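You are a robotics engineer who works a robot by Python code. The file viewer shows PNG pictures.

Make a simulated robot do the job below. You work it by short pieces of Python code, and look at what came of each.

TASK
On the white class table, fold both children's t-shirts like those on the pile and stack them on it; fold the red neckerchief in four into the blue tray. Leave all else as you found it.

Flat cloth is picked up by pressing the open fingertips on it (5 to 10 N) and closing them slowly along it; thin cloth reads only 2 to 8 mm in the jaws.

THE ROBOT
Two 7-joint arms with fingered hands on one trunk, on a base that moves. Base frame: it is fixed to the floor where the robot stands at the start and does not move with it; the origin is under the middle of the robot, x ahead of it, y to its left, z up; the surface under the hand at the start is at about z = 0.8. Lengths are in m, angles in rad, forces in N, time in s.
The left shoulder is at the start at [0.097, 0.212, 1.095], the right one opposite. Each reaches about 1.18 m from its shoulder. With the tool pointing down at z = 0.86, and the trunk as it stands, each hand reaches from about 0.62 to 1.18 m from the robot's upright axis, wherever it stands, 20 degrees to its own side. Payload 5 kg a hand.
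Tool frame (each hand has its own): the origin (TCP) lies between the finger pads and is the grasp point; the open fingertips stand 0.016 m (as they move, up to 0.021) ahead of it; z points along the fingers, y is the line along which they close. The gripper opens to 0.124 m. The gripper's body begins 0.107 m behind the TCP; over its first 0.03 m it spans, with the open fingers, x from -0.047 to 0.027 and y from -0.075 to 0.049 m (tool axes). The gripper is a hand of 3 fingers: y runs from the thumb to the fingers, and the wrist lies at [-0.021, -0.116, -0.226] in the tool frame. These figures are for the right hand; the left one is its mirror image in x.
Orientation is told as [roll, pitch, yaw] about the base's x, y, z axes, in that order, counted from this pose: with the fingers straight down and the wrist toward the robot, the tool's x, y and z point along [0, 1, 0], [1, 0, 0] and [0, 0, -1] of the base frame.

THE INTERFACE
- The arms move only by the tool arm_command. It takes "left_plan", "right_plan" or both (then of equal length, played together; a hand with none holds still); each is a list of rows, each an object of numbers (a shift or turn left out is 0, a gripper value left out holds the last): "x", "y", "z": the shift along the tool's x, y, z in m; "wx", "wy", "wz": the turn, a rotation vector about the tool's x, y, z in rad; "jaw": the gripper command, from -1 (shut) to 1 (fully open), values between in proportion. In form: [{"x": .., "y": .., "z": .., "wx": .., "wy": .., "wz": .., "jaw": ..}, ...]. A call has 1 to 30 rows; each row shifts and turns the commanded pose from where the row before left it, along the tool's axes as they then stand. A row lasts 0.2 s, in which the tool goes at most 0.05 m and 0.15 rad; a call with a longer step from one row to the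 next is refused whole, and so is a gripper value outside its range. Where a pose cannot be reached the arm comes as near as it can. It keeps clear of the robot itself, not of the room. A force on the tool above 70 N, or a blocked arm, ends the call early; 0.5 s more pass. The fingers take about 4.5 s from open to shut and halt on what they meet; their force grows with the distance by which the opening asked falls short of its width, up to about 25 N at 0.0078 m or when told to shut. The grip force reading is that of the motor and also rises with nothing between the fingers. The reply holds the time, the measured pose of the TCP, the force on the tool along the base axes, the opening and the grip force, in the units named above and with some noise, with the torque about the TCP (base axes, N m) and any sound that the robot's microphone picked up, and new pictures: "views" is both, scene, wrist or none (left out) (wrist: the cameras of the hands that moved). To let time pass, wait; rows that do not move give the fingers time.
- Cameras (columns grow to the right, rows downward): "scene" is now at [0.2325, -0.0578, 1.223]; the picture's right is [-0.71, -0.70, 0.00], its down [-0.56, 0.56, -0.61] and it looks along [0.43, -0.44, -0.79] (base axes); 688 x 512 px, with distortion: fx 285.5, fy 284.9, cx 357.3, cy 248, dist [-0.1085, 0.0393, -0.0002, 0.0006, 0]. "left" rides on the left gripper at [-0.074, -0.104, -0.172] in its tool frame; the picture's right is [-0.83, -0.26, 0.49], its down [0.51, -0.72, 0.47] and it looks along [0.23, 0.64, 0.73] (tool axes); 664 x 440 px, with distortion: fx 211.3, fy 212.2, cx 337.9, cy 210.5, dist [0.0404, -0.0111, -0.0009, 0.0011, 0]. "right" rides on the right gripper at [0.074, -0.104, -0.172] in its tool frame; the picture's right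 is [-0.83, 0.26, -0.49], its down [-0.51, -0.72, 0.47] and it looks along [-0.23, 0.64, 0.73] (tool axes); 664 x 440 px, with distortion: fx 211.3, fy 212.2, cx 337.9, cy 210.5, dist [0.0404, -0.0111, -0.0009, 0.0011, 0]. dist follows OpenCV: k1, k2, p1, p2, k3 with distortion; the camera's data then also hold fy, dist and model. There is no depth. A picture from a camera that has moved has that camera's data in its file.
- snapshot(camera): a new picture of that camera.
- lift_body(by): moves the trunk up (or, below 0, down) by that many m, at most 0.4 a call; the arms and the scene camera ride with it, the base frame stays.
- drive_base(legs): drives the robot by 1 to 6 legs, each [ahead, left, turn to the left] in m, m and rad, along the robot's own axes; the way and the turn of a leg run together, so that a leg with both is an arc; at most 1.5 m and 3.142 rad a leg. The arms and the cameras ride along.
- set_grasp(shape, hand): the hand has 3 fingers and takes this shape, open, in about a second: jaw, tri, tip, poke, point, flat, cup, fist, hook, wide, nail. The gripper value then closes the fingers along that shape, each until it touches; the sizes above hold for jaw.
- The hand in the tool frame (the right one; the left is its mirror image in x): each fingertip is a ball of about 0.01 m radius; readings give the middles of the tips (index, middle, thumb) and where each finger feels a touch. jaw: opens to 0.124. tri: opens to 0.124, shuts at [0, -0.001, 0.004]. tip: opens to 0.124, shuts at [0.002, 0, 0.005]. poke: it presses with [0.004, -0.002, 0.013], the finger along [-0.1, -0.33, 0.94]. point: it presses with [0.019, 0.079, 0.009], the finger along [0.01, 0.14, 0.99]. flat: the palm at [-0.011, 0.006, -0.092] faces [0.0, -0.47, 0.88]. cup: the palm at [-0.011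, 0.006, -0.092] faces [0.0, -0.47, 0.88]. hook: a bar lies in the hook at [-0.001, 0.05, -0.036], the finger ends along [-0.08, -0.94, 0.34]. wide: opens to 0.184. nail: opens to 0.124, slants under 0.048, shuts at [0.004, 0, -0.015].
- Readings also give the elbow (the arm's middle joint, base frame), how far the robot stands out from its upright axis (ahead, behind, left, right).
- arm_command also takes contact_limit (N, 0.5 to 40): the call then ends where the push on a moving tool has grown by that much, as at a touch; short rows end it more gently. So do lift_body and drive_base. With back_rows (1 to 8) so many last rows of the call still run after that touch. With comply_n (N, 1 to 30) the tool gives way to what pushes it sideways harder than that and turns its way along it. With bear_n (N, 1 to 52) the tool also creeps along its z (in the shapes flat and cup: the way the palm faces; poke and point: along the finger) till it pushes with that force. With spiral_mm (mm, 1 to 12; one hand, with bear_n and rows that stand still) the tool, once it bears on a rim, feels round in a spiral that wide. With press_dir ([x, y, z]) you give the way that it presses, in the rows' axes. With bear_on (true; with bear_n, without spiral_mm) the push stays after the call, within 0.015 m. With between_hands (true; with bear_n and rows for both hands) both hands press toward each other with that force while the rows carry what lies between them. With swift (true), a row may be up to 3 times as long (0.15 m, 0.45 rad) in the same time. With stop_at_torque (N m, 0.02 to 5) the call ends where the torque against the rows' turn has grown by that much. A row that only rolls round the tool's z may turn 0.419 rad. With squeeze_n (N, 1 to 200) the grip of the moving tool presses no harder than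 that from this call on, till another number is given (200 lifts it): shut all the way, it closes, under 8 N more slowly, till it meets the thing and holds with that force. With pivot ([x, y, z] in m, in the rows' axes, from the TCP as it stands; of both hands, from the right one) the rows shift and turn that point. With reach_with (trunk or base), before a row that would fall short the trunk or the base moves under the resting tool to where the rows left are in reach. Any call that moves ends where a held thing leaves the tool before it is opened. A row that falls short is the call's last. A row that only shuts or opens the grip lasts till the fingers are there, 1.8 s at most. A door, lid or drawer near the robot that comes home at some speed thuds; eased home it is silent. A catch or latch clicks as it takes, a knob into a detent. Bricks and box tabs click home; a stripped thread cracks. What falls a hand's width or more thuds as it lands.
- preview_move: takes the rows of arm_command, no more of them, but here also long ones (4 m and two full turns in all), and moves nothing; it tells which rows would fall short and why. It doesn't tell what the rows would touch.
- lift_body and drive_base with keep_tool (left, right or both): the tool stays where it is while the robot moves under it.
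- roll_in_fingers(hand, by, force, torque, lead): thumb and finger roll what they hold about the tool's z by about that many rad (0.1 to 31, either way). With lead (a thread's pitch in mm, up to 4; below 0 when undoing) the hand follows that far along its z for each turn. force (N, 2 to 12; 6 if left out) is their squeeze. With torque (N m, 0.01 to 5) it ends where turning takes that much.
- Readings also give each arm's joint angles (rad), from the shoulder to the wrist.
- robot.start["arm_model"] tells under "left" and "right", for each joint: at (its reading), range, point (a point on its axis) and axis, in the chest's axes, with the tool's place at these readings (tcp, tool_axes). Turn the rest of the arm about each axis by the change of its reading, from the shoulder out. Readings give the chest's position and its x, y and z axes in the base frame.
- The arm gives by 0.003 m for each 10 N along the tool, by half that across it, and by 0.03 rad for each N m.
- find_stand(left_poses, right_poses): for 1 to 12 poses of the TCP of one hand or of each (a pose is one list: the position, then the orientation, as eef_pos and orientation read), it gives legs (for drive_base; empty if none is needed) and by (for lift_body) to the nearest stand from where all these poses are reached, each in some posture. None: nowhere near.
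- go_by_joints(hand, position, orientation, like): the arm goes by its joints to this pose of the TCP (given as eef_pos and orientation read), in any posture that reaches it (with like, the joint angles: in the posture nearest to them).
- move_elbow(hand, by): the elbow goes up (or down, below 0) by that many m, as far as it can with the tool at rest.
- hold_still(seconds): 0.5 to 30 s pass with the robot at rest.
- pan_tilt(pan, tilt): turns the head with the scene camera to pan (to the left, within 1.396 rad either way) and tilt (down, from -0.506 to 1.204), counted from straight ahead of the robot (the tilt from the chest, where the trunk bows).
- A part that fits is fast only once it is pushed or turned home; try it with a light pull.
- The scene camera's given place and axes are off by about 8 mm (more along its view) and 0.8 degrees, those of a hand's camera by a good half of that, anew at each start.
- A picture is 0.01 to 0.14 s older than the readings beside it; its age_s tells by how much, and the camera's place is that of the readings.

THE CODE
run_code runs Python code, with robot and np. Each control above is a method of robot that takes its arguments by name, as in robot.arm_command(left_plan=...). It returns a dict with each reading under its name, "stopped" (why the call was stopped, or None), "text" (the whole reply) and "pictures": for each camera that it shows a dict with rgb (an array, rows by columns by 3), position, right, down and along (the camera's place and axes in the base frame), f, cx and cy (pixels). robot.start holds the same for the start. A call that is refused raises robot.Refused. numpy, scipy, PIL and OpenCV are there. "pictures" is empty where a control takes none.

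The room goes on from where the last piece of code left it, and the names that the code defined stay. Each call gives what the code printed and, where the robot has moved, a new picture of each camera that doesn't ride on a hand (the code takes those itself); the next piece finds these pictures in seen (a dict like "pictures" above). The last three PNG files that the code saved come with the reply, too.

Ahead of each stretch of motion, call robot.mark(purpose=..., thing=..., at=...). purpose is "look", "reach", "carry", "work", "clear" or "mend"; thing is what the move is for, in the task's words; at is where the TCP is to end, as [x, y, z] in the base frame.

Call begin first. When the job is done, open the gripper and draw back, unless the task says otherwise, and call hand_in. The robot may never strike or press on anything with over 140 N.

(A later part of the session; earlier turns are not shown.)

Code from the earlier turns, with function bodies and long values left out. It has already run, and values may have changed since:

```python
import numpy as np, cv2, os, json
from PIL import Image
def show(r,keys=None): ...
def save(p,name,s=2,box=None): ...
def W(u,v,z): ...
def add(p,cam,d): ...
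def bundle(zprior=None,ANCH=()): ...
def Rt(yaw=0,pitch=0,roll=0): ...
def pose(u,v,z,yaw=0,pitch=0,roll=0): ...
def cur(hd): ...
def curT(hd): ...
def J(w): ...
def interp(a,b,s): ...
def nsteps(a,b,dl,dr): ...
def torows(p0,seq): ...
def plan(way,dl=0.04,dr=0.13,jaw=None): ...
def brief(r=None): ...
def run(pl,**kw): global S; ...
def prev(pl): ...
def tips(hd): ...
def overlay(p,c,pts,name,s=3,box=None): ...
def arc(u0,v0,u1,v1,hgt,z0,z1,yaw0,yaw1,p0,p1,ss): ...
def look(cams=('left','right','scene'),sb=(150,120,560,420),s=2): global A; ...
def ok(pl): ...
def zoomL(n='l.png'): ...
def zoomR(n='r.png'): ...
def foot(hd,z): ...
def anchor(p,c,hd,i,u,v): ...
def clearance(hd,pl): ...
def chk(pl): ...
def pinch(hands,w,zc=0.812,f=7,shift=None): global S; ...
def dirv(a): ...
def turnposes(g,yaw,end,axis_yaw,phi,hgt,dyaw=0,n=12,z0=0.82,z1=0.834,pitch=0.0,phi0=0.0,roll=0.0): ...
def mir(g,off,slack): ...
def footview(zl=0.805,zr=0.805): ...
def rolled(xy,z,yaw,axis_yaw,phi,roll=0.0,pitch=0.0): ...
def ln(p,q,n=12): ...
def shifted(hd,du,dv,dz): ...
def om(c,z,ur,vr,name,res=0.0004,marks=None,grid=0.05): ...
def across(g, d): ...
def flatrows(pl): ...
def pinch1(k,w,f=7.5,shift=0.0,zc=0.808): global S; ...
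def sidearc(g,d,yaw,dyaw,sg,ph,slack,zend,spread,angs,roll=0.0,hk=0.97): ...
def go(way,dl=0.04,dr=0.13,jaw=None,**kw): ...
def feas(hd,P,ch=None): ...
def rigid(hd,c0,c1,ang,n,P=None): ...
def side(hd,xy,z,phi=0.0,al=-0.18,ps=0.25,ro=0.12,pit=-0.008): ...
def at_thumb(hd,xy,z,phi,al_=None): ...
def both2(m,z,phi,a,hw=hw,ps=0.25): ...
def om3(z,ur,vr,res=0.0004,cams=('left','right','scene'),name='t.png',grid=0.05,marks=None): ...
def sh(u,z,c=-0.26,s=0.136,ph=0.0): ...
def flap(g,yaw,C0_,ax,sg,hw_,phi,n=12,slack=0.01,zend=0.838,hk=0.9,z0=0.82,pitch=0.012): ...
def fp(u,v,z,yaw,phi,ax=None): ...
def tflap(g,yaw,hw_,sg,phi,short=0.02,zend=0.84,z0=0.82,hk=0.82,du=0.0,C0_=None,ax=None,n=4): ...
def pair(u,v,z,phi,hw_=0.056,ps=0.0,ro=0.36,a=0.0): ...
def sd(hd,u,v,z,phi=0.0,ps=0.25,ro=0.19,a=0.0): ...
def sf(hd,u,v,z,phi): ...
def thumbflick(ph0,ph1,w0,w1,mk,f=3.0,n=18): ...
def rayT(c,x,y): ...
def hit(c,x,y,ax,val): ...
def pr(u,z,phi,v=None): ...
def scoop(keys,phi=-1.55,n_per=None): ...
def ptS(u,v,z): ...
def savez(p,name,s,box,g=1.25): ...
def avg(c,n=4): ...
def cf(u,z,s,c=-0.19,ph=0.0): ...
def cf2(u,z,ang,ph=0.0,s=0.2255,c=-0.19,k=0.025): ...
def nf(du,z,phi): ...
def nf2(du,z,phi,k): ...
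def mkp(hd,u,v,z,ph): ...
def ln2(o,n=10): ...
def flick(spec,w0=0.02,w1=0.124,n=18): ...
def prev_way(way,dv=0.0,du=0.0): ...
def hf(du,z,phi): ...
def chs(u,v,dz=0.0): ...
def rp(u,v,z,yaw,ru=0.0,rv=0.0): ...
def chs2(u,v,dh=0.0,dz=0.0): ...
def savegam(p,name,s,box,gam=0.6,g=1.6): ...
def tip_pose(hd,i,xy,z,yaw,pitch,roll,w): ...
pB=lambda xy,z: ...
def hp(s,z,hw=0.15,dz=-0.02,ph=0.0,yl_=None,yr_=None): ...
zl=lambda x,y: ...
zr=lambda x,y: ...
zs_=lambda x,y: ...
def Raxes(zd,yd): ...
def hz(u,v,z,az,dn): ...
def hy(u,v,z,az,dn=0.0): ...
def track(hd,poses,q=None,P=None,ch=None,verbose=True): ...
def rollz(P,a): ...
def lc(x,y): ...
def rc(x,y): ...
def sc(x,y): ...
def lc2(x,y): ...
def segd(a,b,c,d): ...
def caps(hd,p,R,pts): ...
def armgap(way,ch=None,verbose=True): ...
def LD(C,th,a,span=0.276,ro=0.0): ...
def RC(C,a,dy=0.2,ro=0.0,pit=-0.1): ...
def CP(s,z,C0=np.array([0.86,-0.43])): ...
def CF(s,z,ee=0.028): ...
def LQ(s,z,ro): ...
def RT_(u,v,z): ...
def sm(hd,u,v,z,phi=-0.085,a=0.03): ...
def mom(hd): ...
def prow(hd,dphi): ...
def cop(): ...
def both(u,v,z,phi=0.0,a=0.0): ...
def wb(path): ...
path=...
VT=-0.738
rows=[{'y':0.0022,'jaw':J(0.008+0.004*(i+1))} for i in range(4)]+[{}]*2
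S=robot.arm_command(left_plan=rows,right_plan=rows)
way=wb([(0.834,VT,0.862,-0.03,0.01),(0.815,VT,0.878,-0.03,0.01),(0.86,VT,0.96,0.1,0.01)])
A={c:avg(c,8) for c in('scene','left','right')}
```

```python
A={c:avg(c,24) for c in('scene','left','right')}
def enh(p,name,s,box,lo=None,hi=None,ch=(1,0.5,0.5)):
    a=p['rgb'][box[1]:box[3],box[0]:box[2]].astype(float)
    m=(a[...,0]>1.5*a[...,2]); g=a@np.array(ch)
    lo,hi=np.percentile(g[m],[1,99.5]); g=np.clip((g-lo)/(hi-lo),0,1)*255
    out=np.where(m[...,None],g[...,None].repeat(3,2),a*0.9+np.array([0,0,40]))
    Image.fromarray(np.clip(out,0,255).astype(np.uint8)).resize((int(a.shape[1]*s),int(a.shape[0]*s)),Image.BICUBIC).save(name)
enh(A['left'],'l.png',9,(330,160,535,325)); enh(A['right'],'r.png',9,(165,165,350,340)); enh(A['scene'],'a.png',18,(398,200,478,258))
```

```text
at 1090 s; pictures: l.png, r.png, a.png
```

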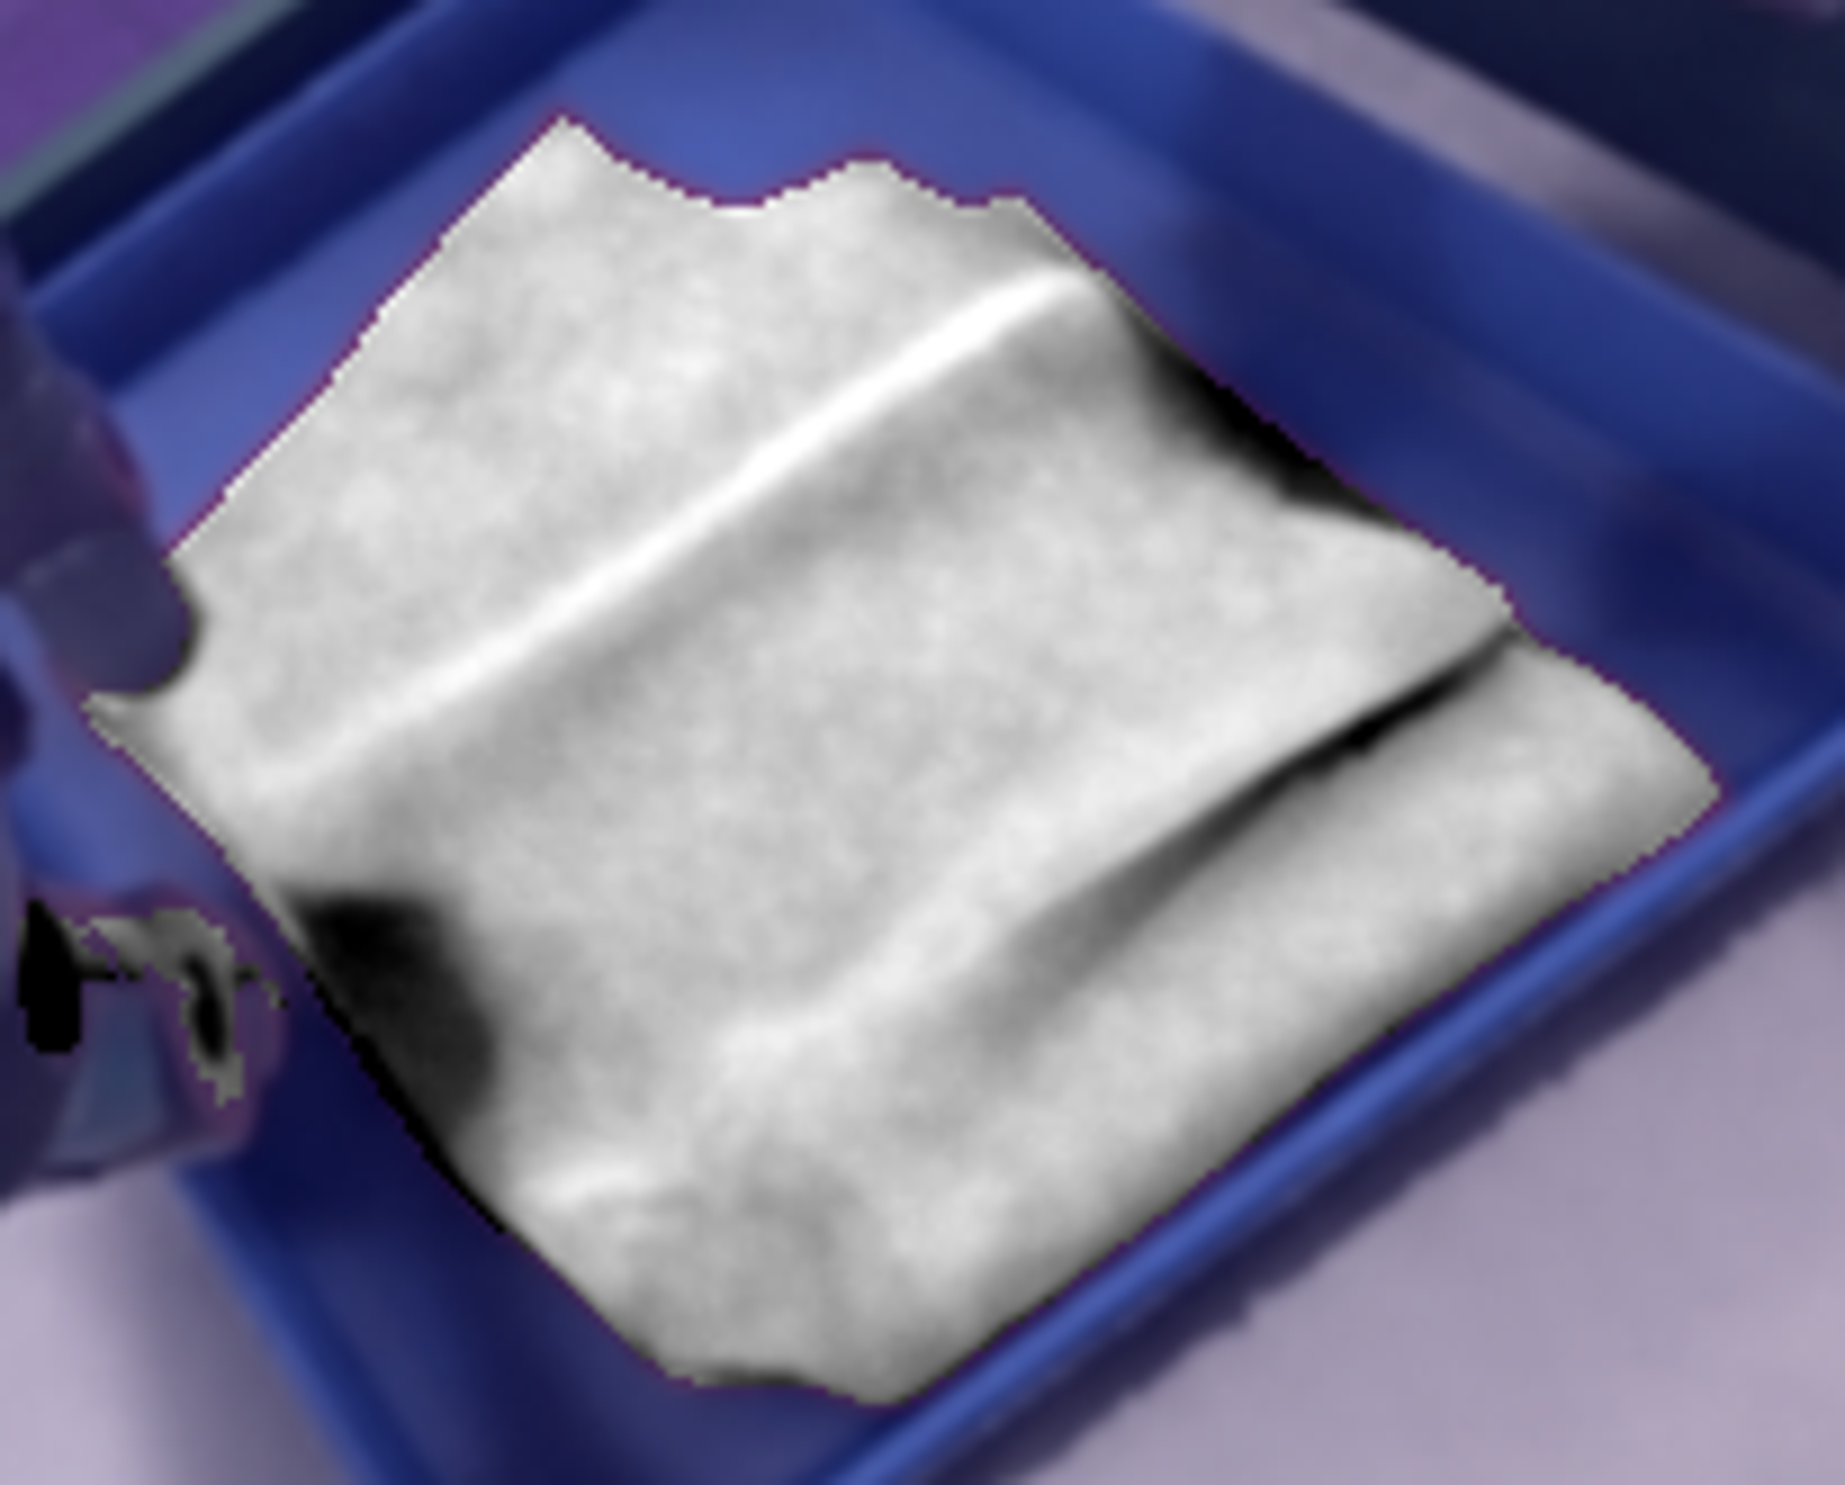

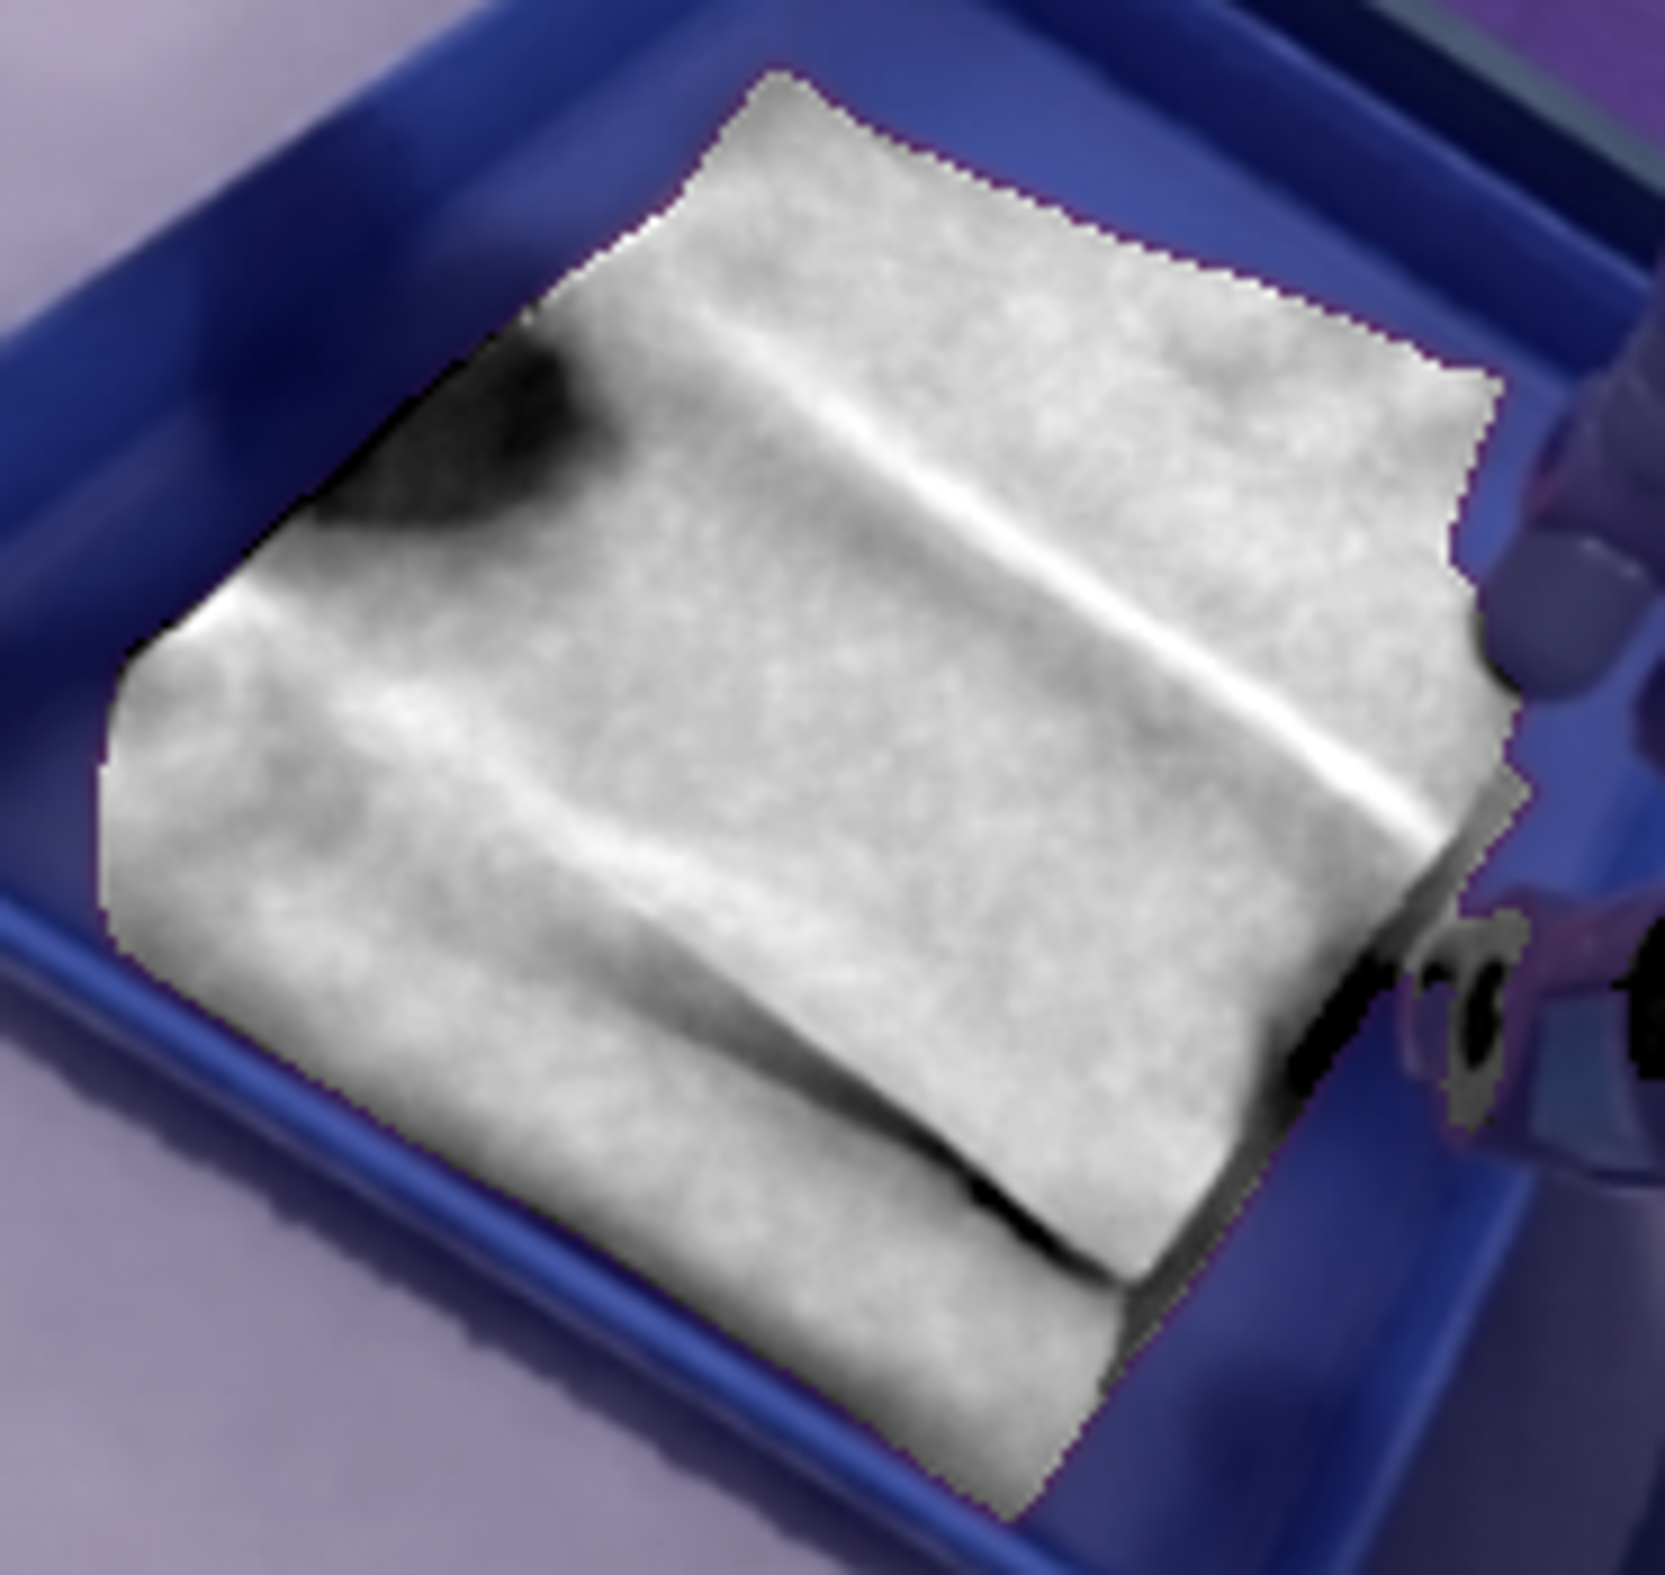

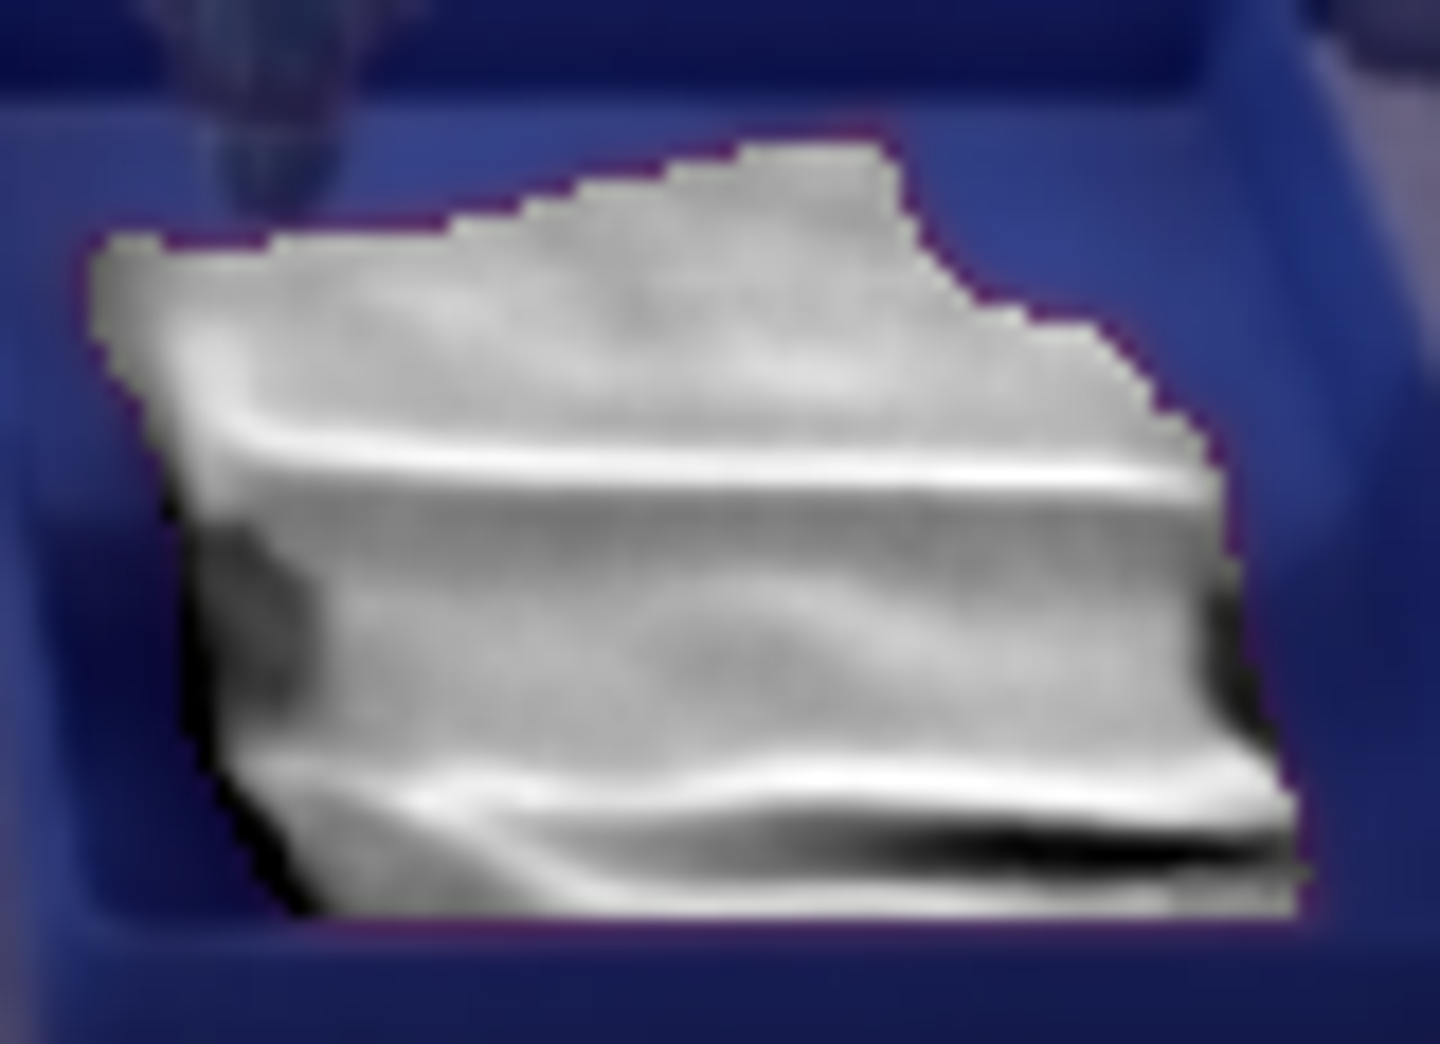

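```python
def TL(u,v,z,w=0.08,pit=0.2): return tip_pose('left',1,(u,v),z,-0.2,pit,-0.22,w)
def TR(u,v,z,w=0.08,pit=0.2): return tip_pose('right',1,(u,v),z,0.2,pit,0.22,w)
way={'left':[TL(0.955,-0.655,0.90),TL(0.962,-0.662,0.86)],'right':[TR(0.965,-0.79,0.90),TR(0.978,-0.778,0.863)]}
ext={'left':way['left']+[TL(0.962,-0.662,0.835),TL(0.935,-0.668,0.835)],'right':way['right']+[TR(0.978,-0.778,0.838),TR(0.92,-0.805,0.838)]}
armgap(ext); print(prev_way(ext)); print(chk(plan(ext,dl=0.03)))
```

```text
0 (0.04, 'cam', 'cam') {'left': 0, 'right': 0} L [ 1.3  0.1 -1.1  1.2  0.7 -1.3  0.8] R [ 1.3  0.8 -1.   1.3  1.2 -1.1  0.3]
1 (0.022, 'cam', 'cam') {'left': 0, 'right': 0} L [ 1.3  0.1 -1.1  1.1  0.7 -1.2  0.8] R [ 1.3  0.7 -1.   1.2  1.2 -1.1  0.3]
2 (0.022, 'cam', 'cam') {'left': 0, 'right': 0} L [ 1.3  0.1 -1.1  1.1  0.7 -1.1  0.8] R [ 1.3  0.7 -1.   1.2  1.2 -1.   0.2]
3 (0.028, 'cam', 'cam') {'left': 0, 'right': 0} L [ 1.3  0.1 -1.1  1.2  0.7 -1.2  0.8] R [ 1.2  0.8 -1.   1.4  1.2 -1.   0.3]
every row is in reach
reach True {'left': (0.048, 'palm', 'tray', 6), 'right': (0.048, 'fore', 'jig', 0)}
True
at 1090 s; pictures: scene
```

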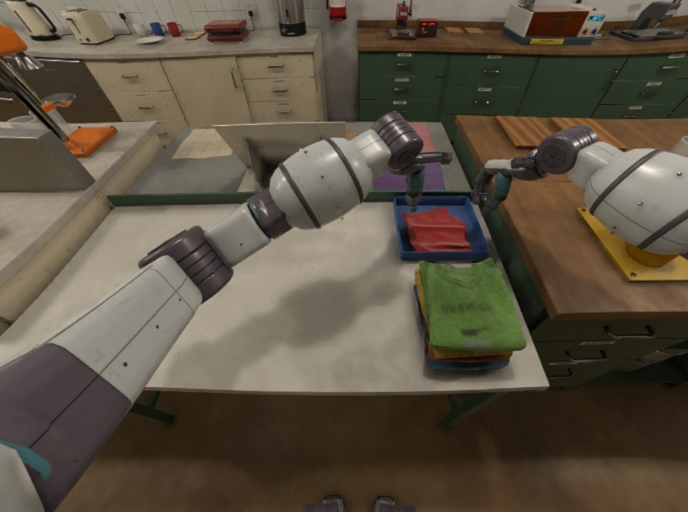

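```python
robot.mark(purpose='mend',thing='red neckerchief',at=list(map(float,way['right'][1][0])))
go(way,dl=[0.012,0.012],jaw={'left':J(0.08),'right':J(0.08)})
tl,tr=tips('left'),tips('right'); print(tl,tr)
A={c:avg(c,10) for c in('scene','left','right')}
om3(0.811,(0.76,1.06),(-0.88,-0.59),0.0005,cams=('scene','left','right'),marks=[t[:2] for t in np.vstack([tl,tr])])
savegam(A['left'],'l.png',4,(264,110,664,440),0.75,1.6); savegam(A['right'],'r.png',4,(0,110,400,440),0.75,1.9)
```

```text
reach True {'left': (0.073, 'palm', 'tray', 11), 'right': (0.043, 'fore', 'jig', 0)}
t 1093.9 stopped None
  left [ 0.912  -0.6663  0.8597 -0.194   0.203  -0.218 ] F [0.7, -0.2, -0.1] w 0.0775 g 0.0 elb [ 0.55 -0.27  1.08]
  right [ 0.9284 -0.7738  0.864   0.2     0.201   0.215 ] F [0.7, 0.4, 0.7] w 0.0764 g 0.0 elb [ 0.46 -1.    1.13]
[[ 0.957  -0.6839  0.8466]
 [ 0.9601 -0.6605  0.8409]
 [ 0.8625 -0.657   0.8665]] [[ 0.9742 -0.7561  0.8505]
 [ 0.9767 -0.7786  0.8456]
 [ 0.8792 -0.7847  0.8706]]
at 1094 s; pictures: scene, t.png, l.png, r.png
```

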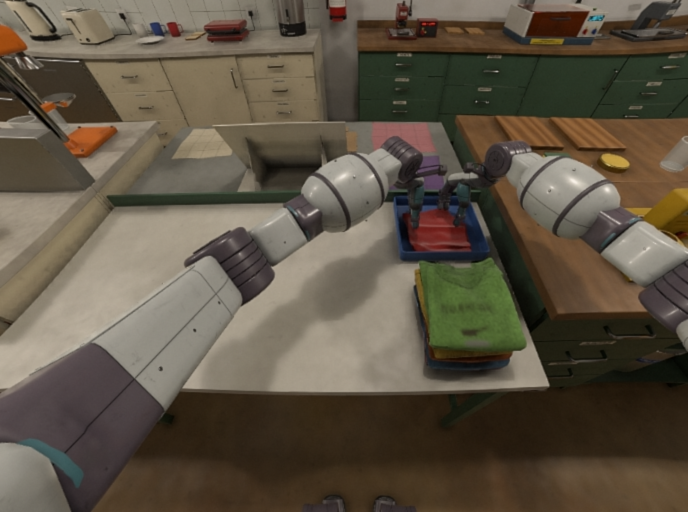

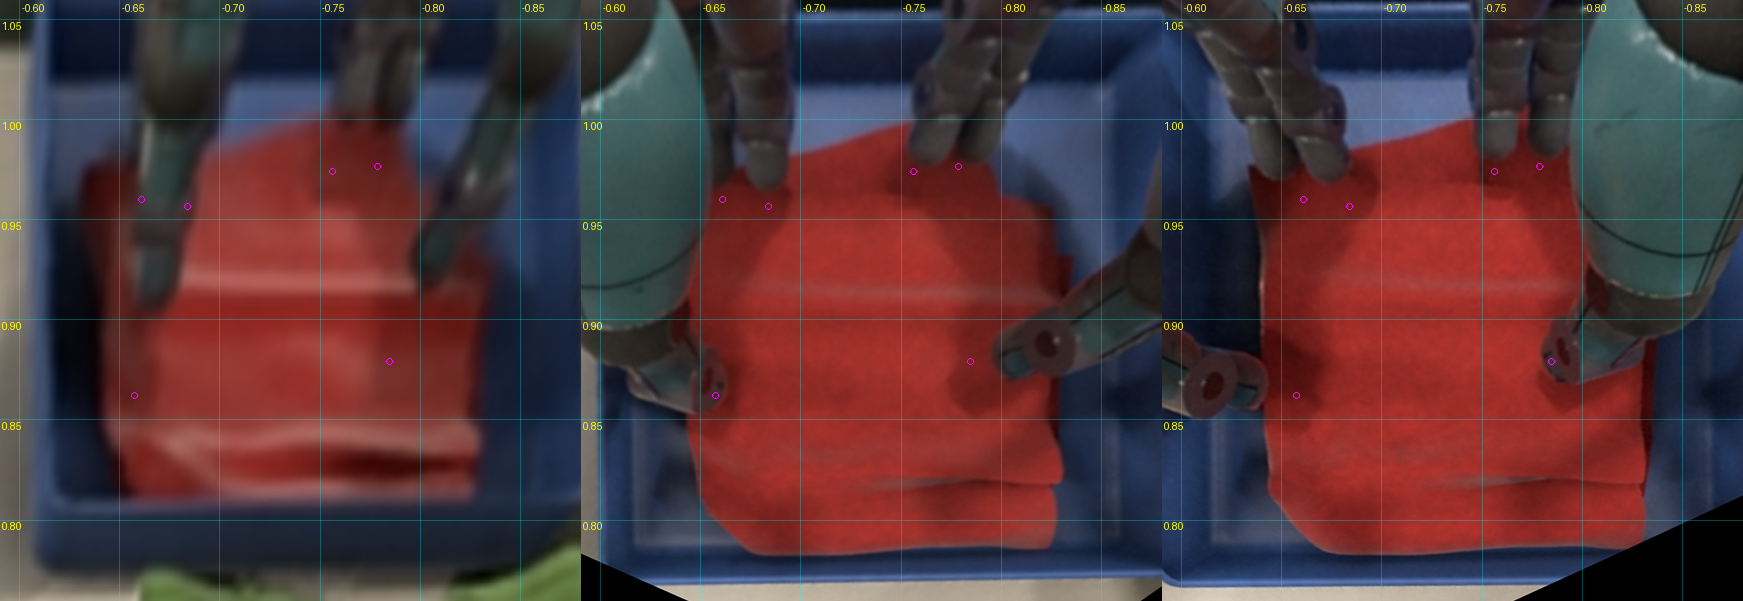

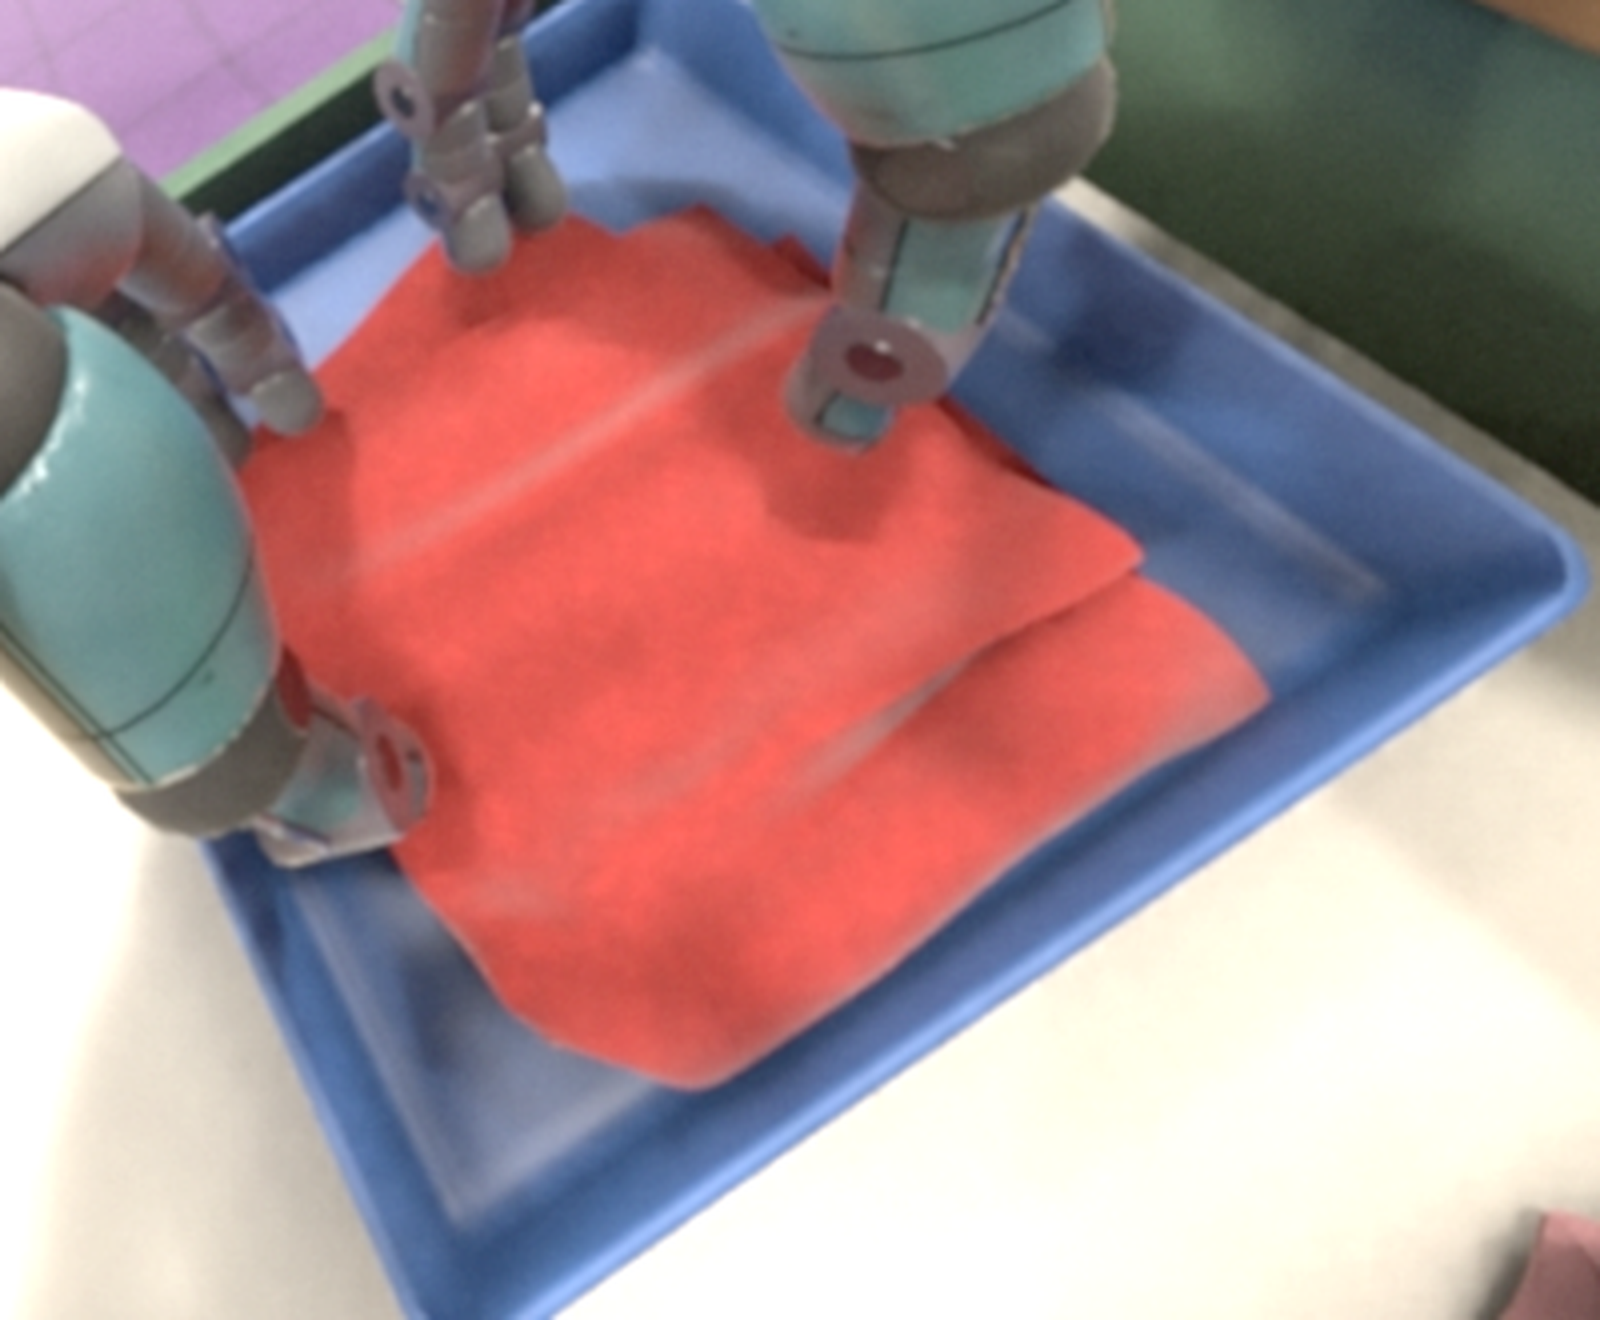

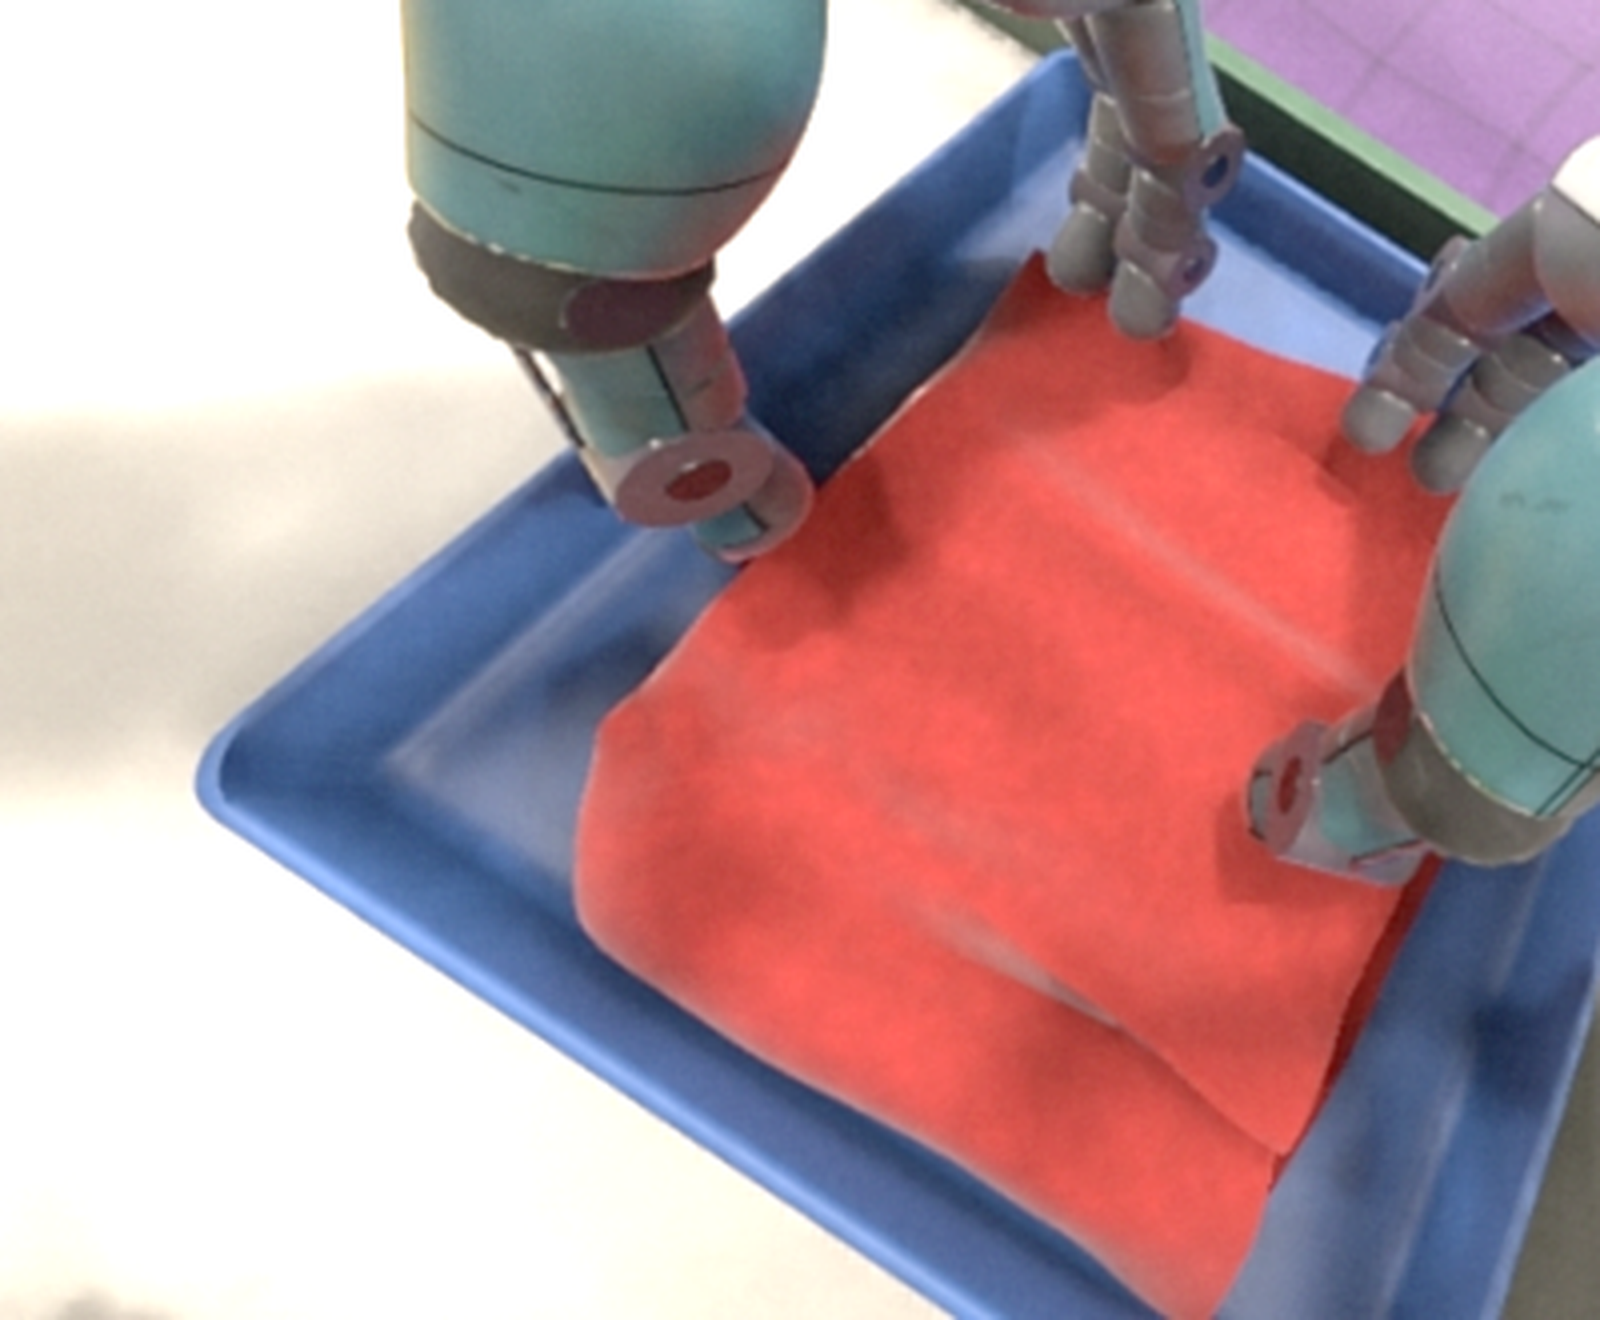

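```python
import linecache
A={c:avg(c,4) for c in ('scene','left','right')}
om3(0.811,(0.76,1.06),(-0.88,-0.59),0.0005,cams=('scene','left','right'))
save(A['left'],'l.png',2); save(A['right'],'r.png',2)
brief(); print(tips('left')); print(tips('right'))
ks=sorted([k for k in linecache.cache if k.startswith('code')],key=lambda k:int(k[4:]))
print(ks[-8:])
```

```text
t 1093.9 stopped None
  left [ 0.912  -0.6663  0.8597 -0.194   0.203  -0.218 ] F [0.7, -0.2, -0.1] w 0.0775 g 0.0 elb [ 0.55 -0.27  1.08]
  right [ 0.9284 -0.7738  0.864   0.2     0.201   0.215 ] F [0.7, 0.4, 0.7] w 0.0764 g 0.0 elb [ 0.46 -1.    1.13]
[[ 0.957  -0.6839  0.8466]
 [ 0.9601 -0.6605  0.8409]
 [ 0.8625 -0.657   0.8665]]
[[ 0.9742 -0.7561  0.8505]
 [ 0.9767 -0.7786  0.8456]
 [ 0.8792 -0.7847  0.8706]]
['code315', 'code316', 'code317', 'code318', 'code319', 'code320', 'code321', 'code322']
at 1094 s; pictures: t.png, l.png, r.png
```

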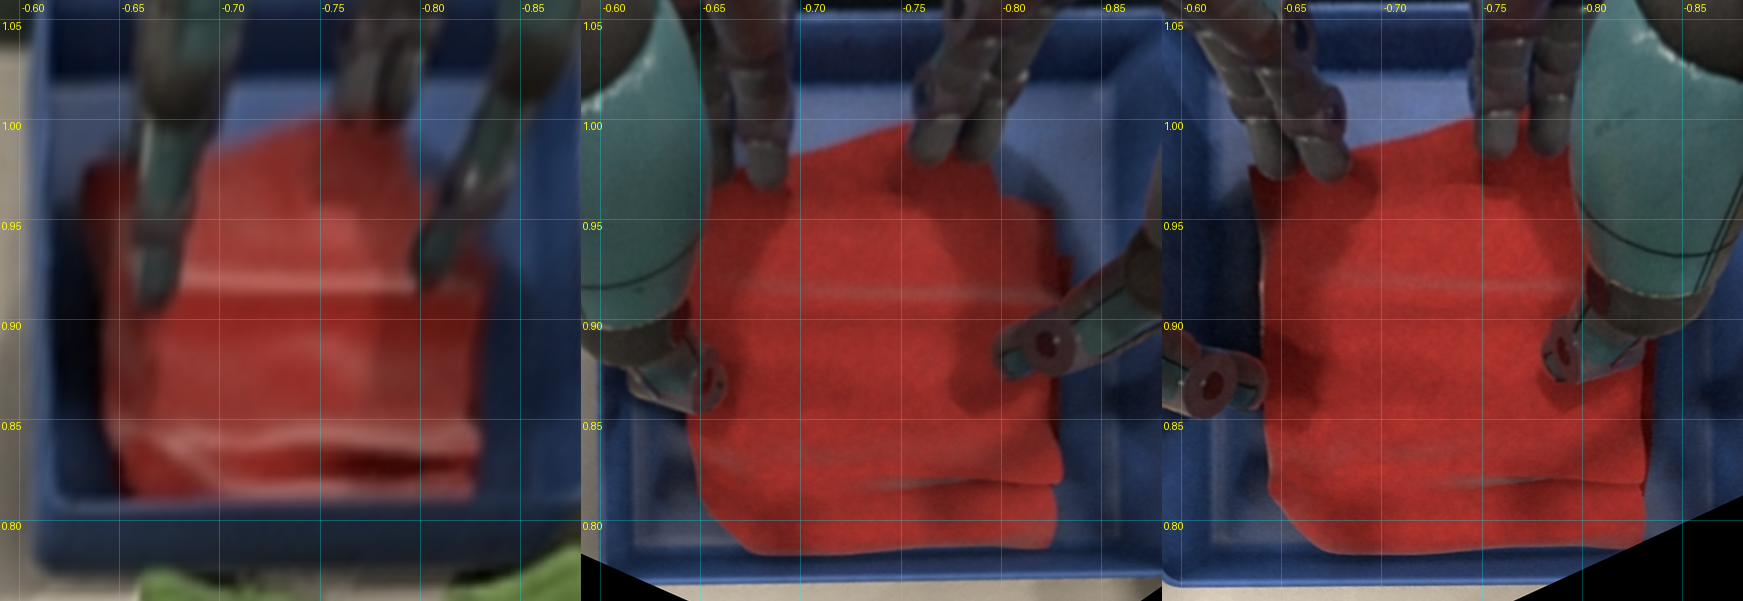

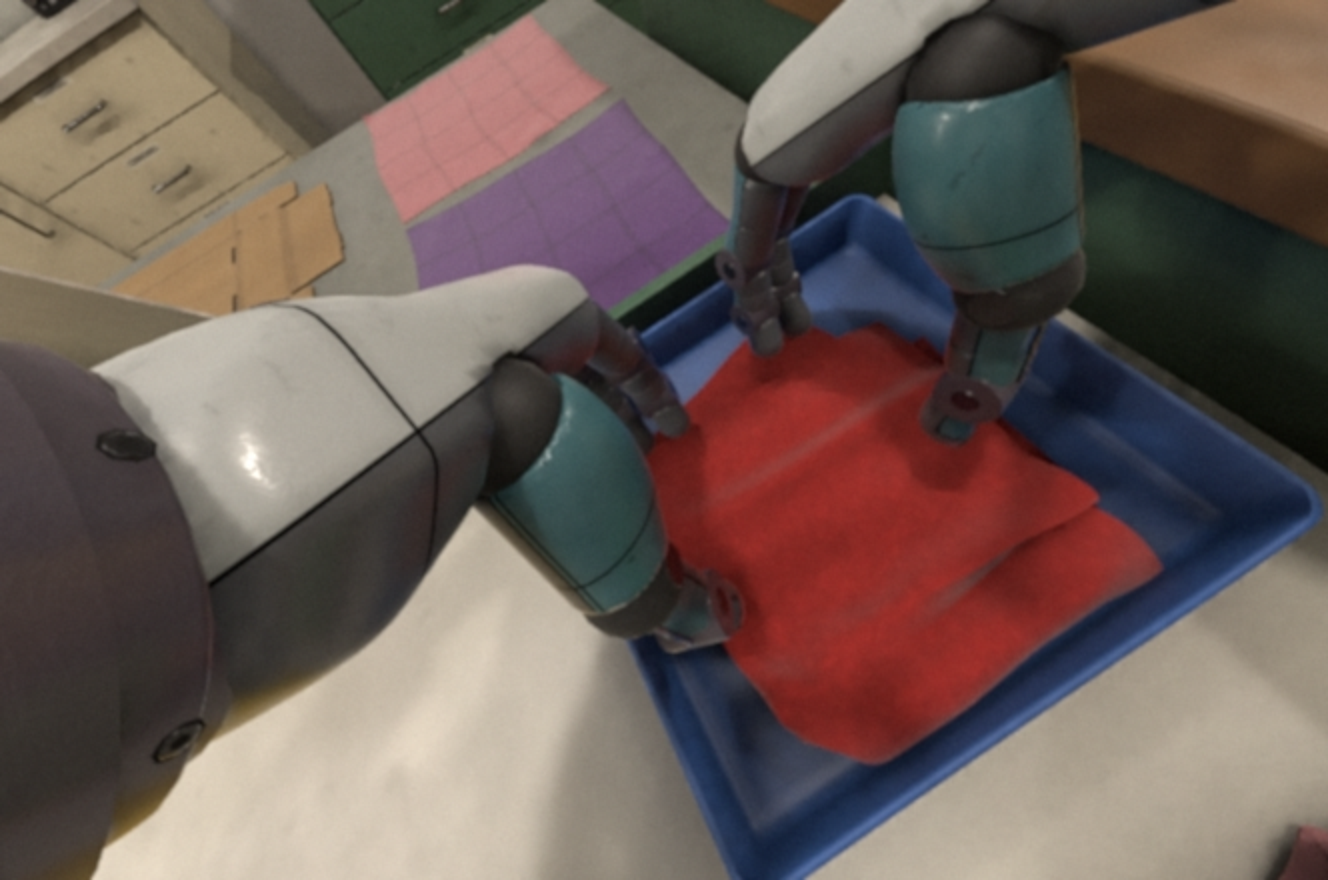

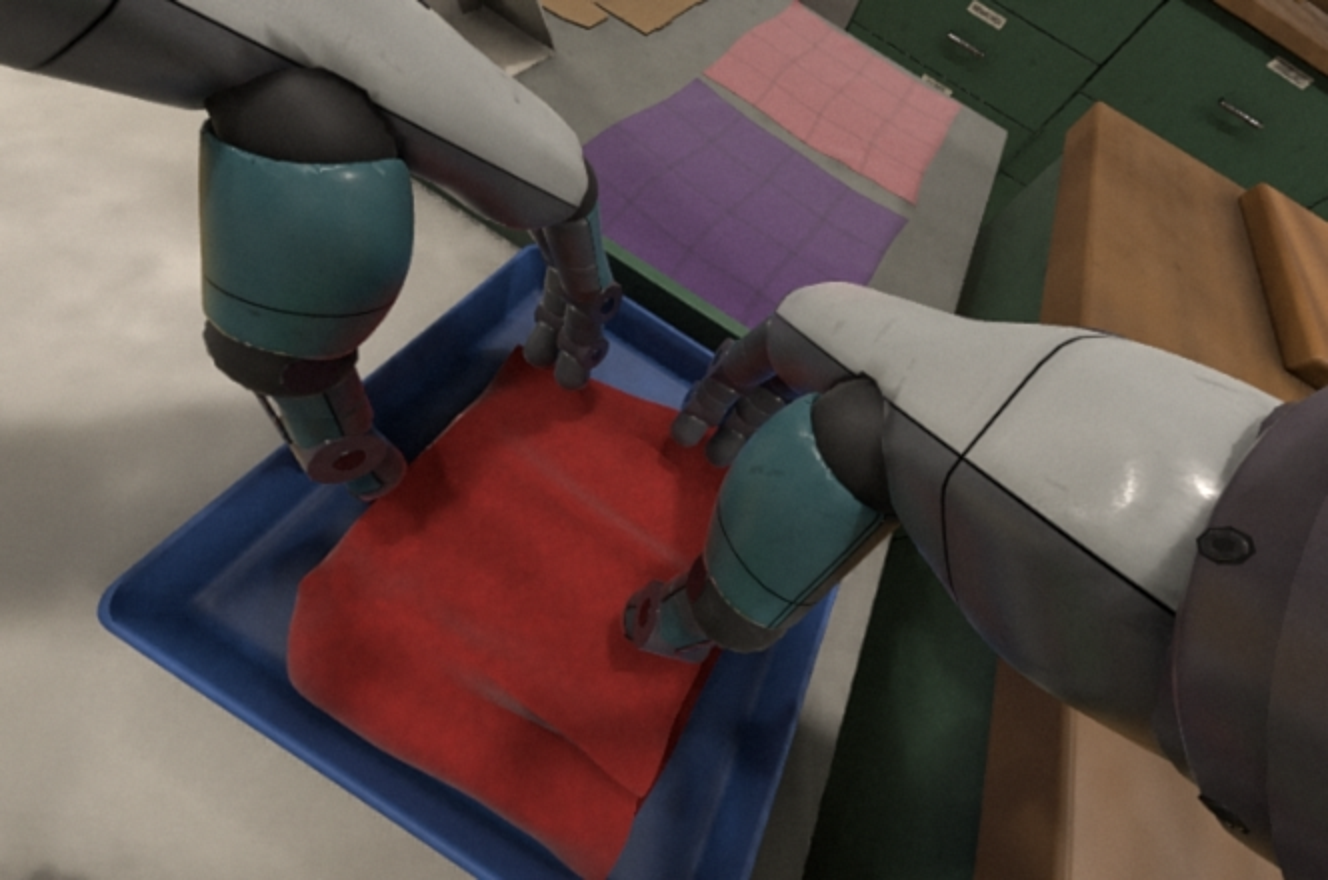

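```python
robot.mark(purpose='mend',thing='red neckerchief',at=list(map(float,TR(0.92,-0.805,0.837)[0])))
F0={k:np.array(S[k+'_contact_force']) for k in('left','right')}
go({'left':[TL(0.962,-0.662,0.842),TL(0.962,-0.662,0.8335)],'right':[TR(0.978,-0.778,0.846),TR(0.978,-0.778,0.8375)]},dl=[0.01,0.002],contact_limit=2.5)
print(tips('left')); print(tips('right')); print(S.get('left_touch'),S.get('right_touch'))
```

```text
reach True {'left': (0.047, 'palm', 'tray', 6), 'right': (0.051, 'palm', 'tray', 6)}
t 1096.1 stopped None
  left [ 0.9126 -0.6666  0.8337 -0.203   0.201  -0.218 ] F [0.5, -0.1, 0.7] w 0.0771 g 0.1 elb [ 0.54 -0.28  1.07]
  right [ 0.9294 -0.7728  0.8385  0.2     0.199   0.223 ] F [0.7, 0.2, 2.3] w 0.0764 g 0.0 elb [ 0.45 -0.99  1.12]
[[ 0.9574 -0.6846  0.8207]
 [ 0.9607 -0.6612  0.815 ]
 [ 0.8632 -0.6568  0.8404]]
[[ 0.9752 -0.755   0.8252]
 [ 0.9776 -0.7774  0.8201]
 [ 0.8801 -0.7836  0.845 ]]
None [None, [-0.0219, 0.0485, 0.0156], None]
at 1096 s; pictures: scene
```

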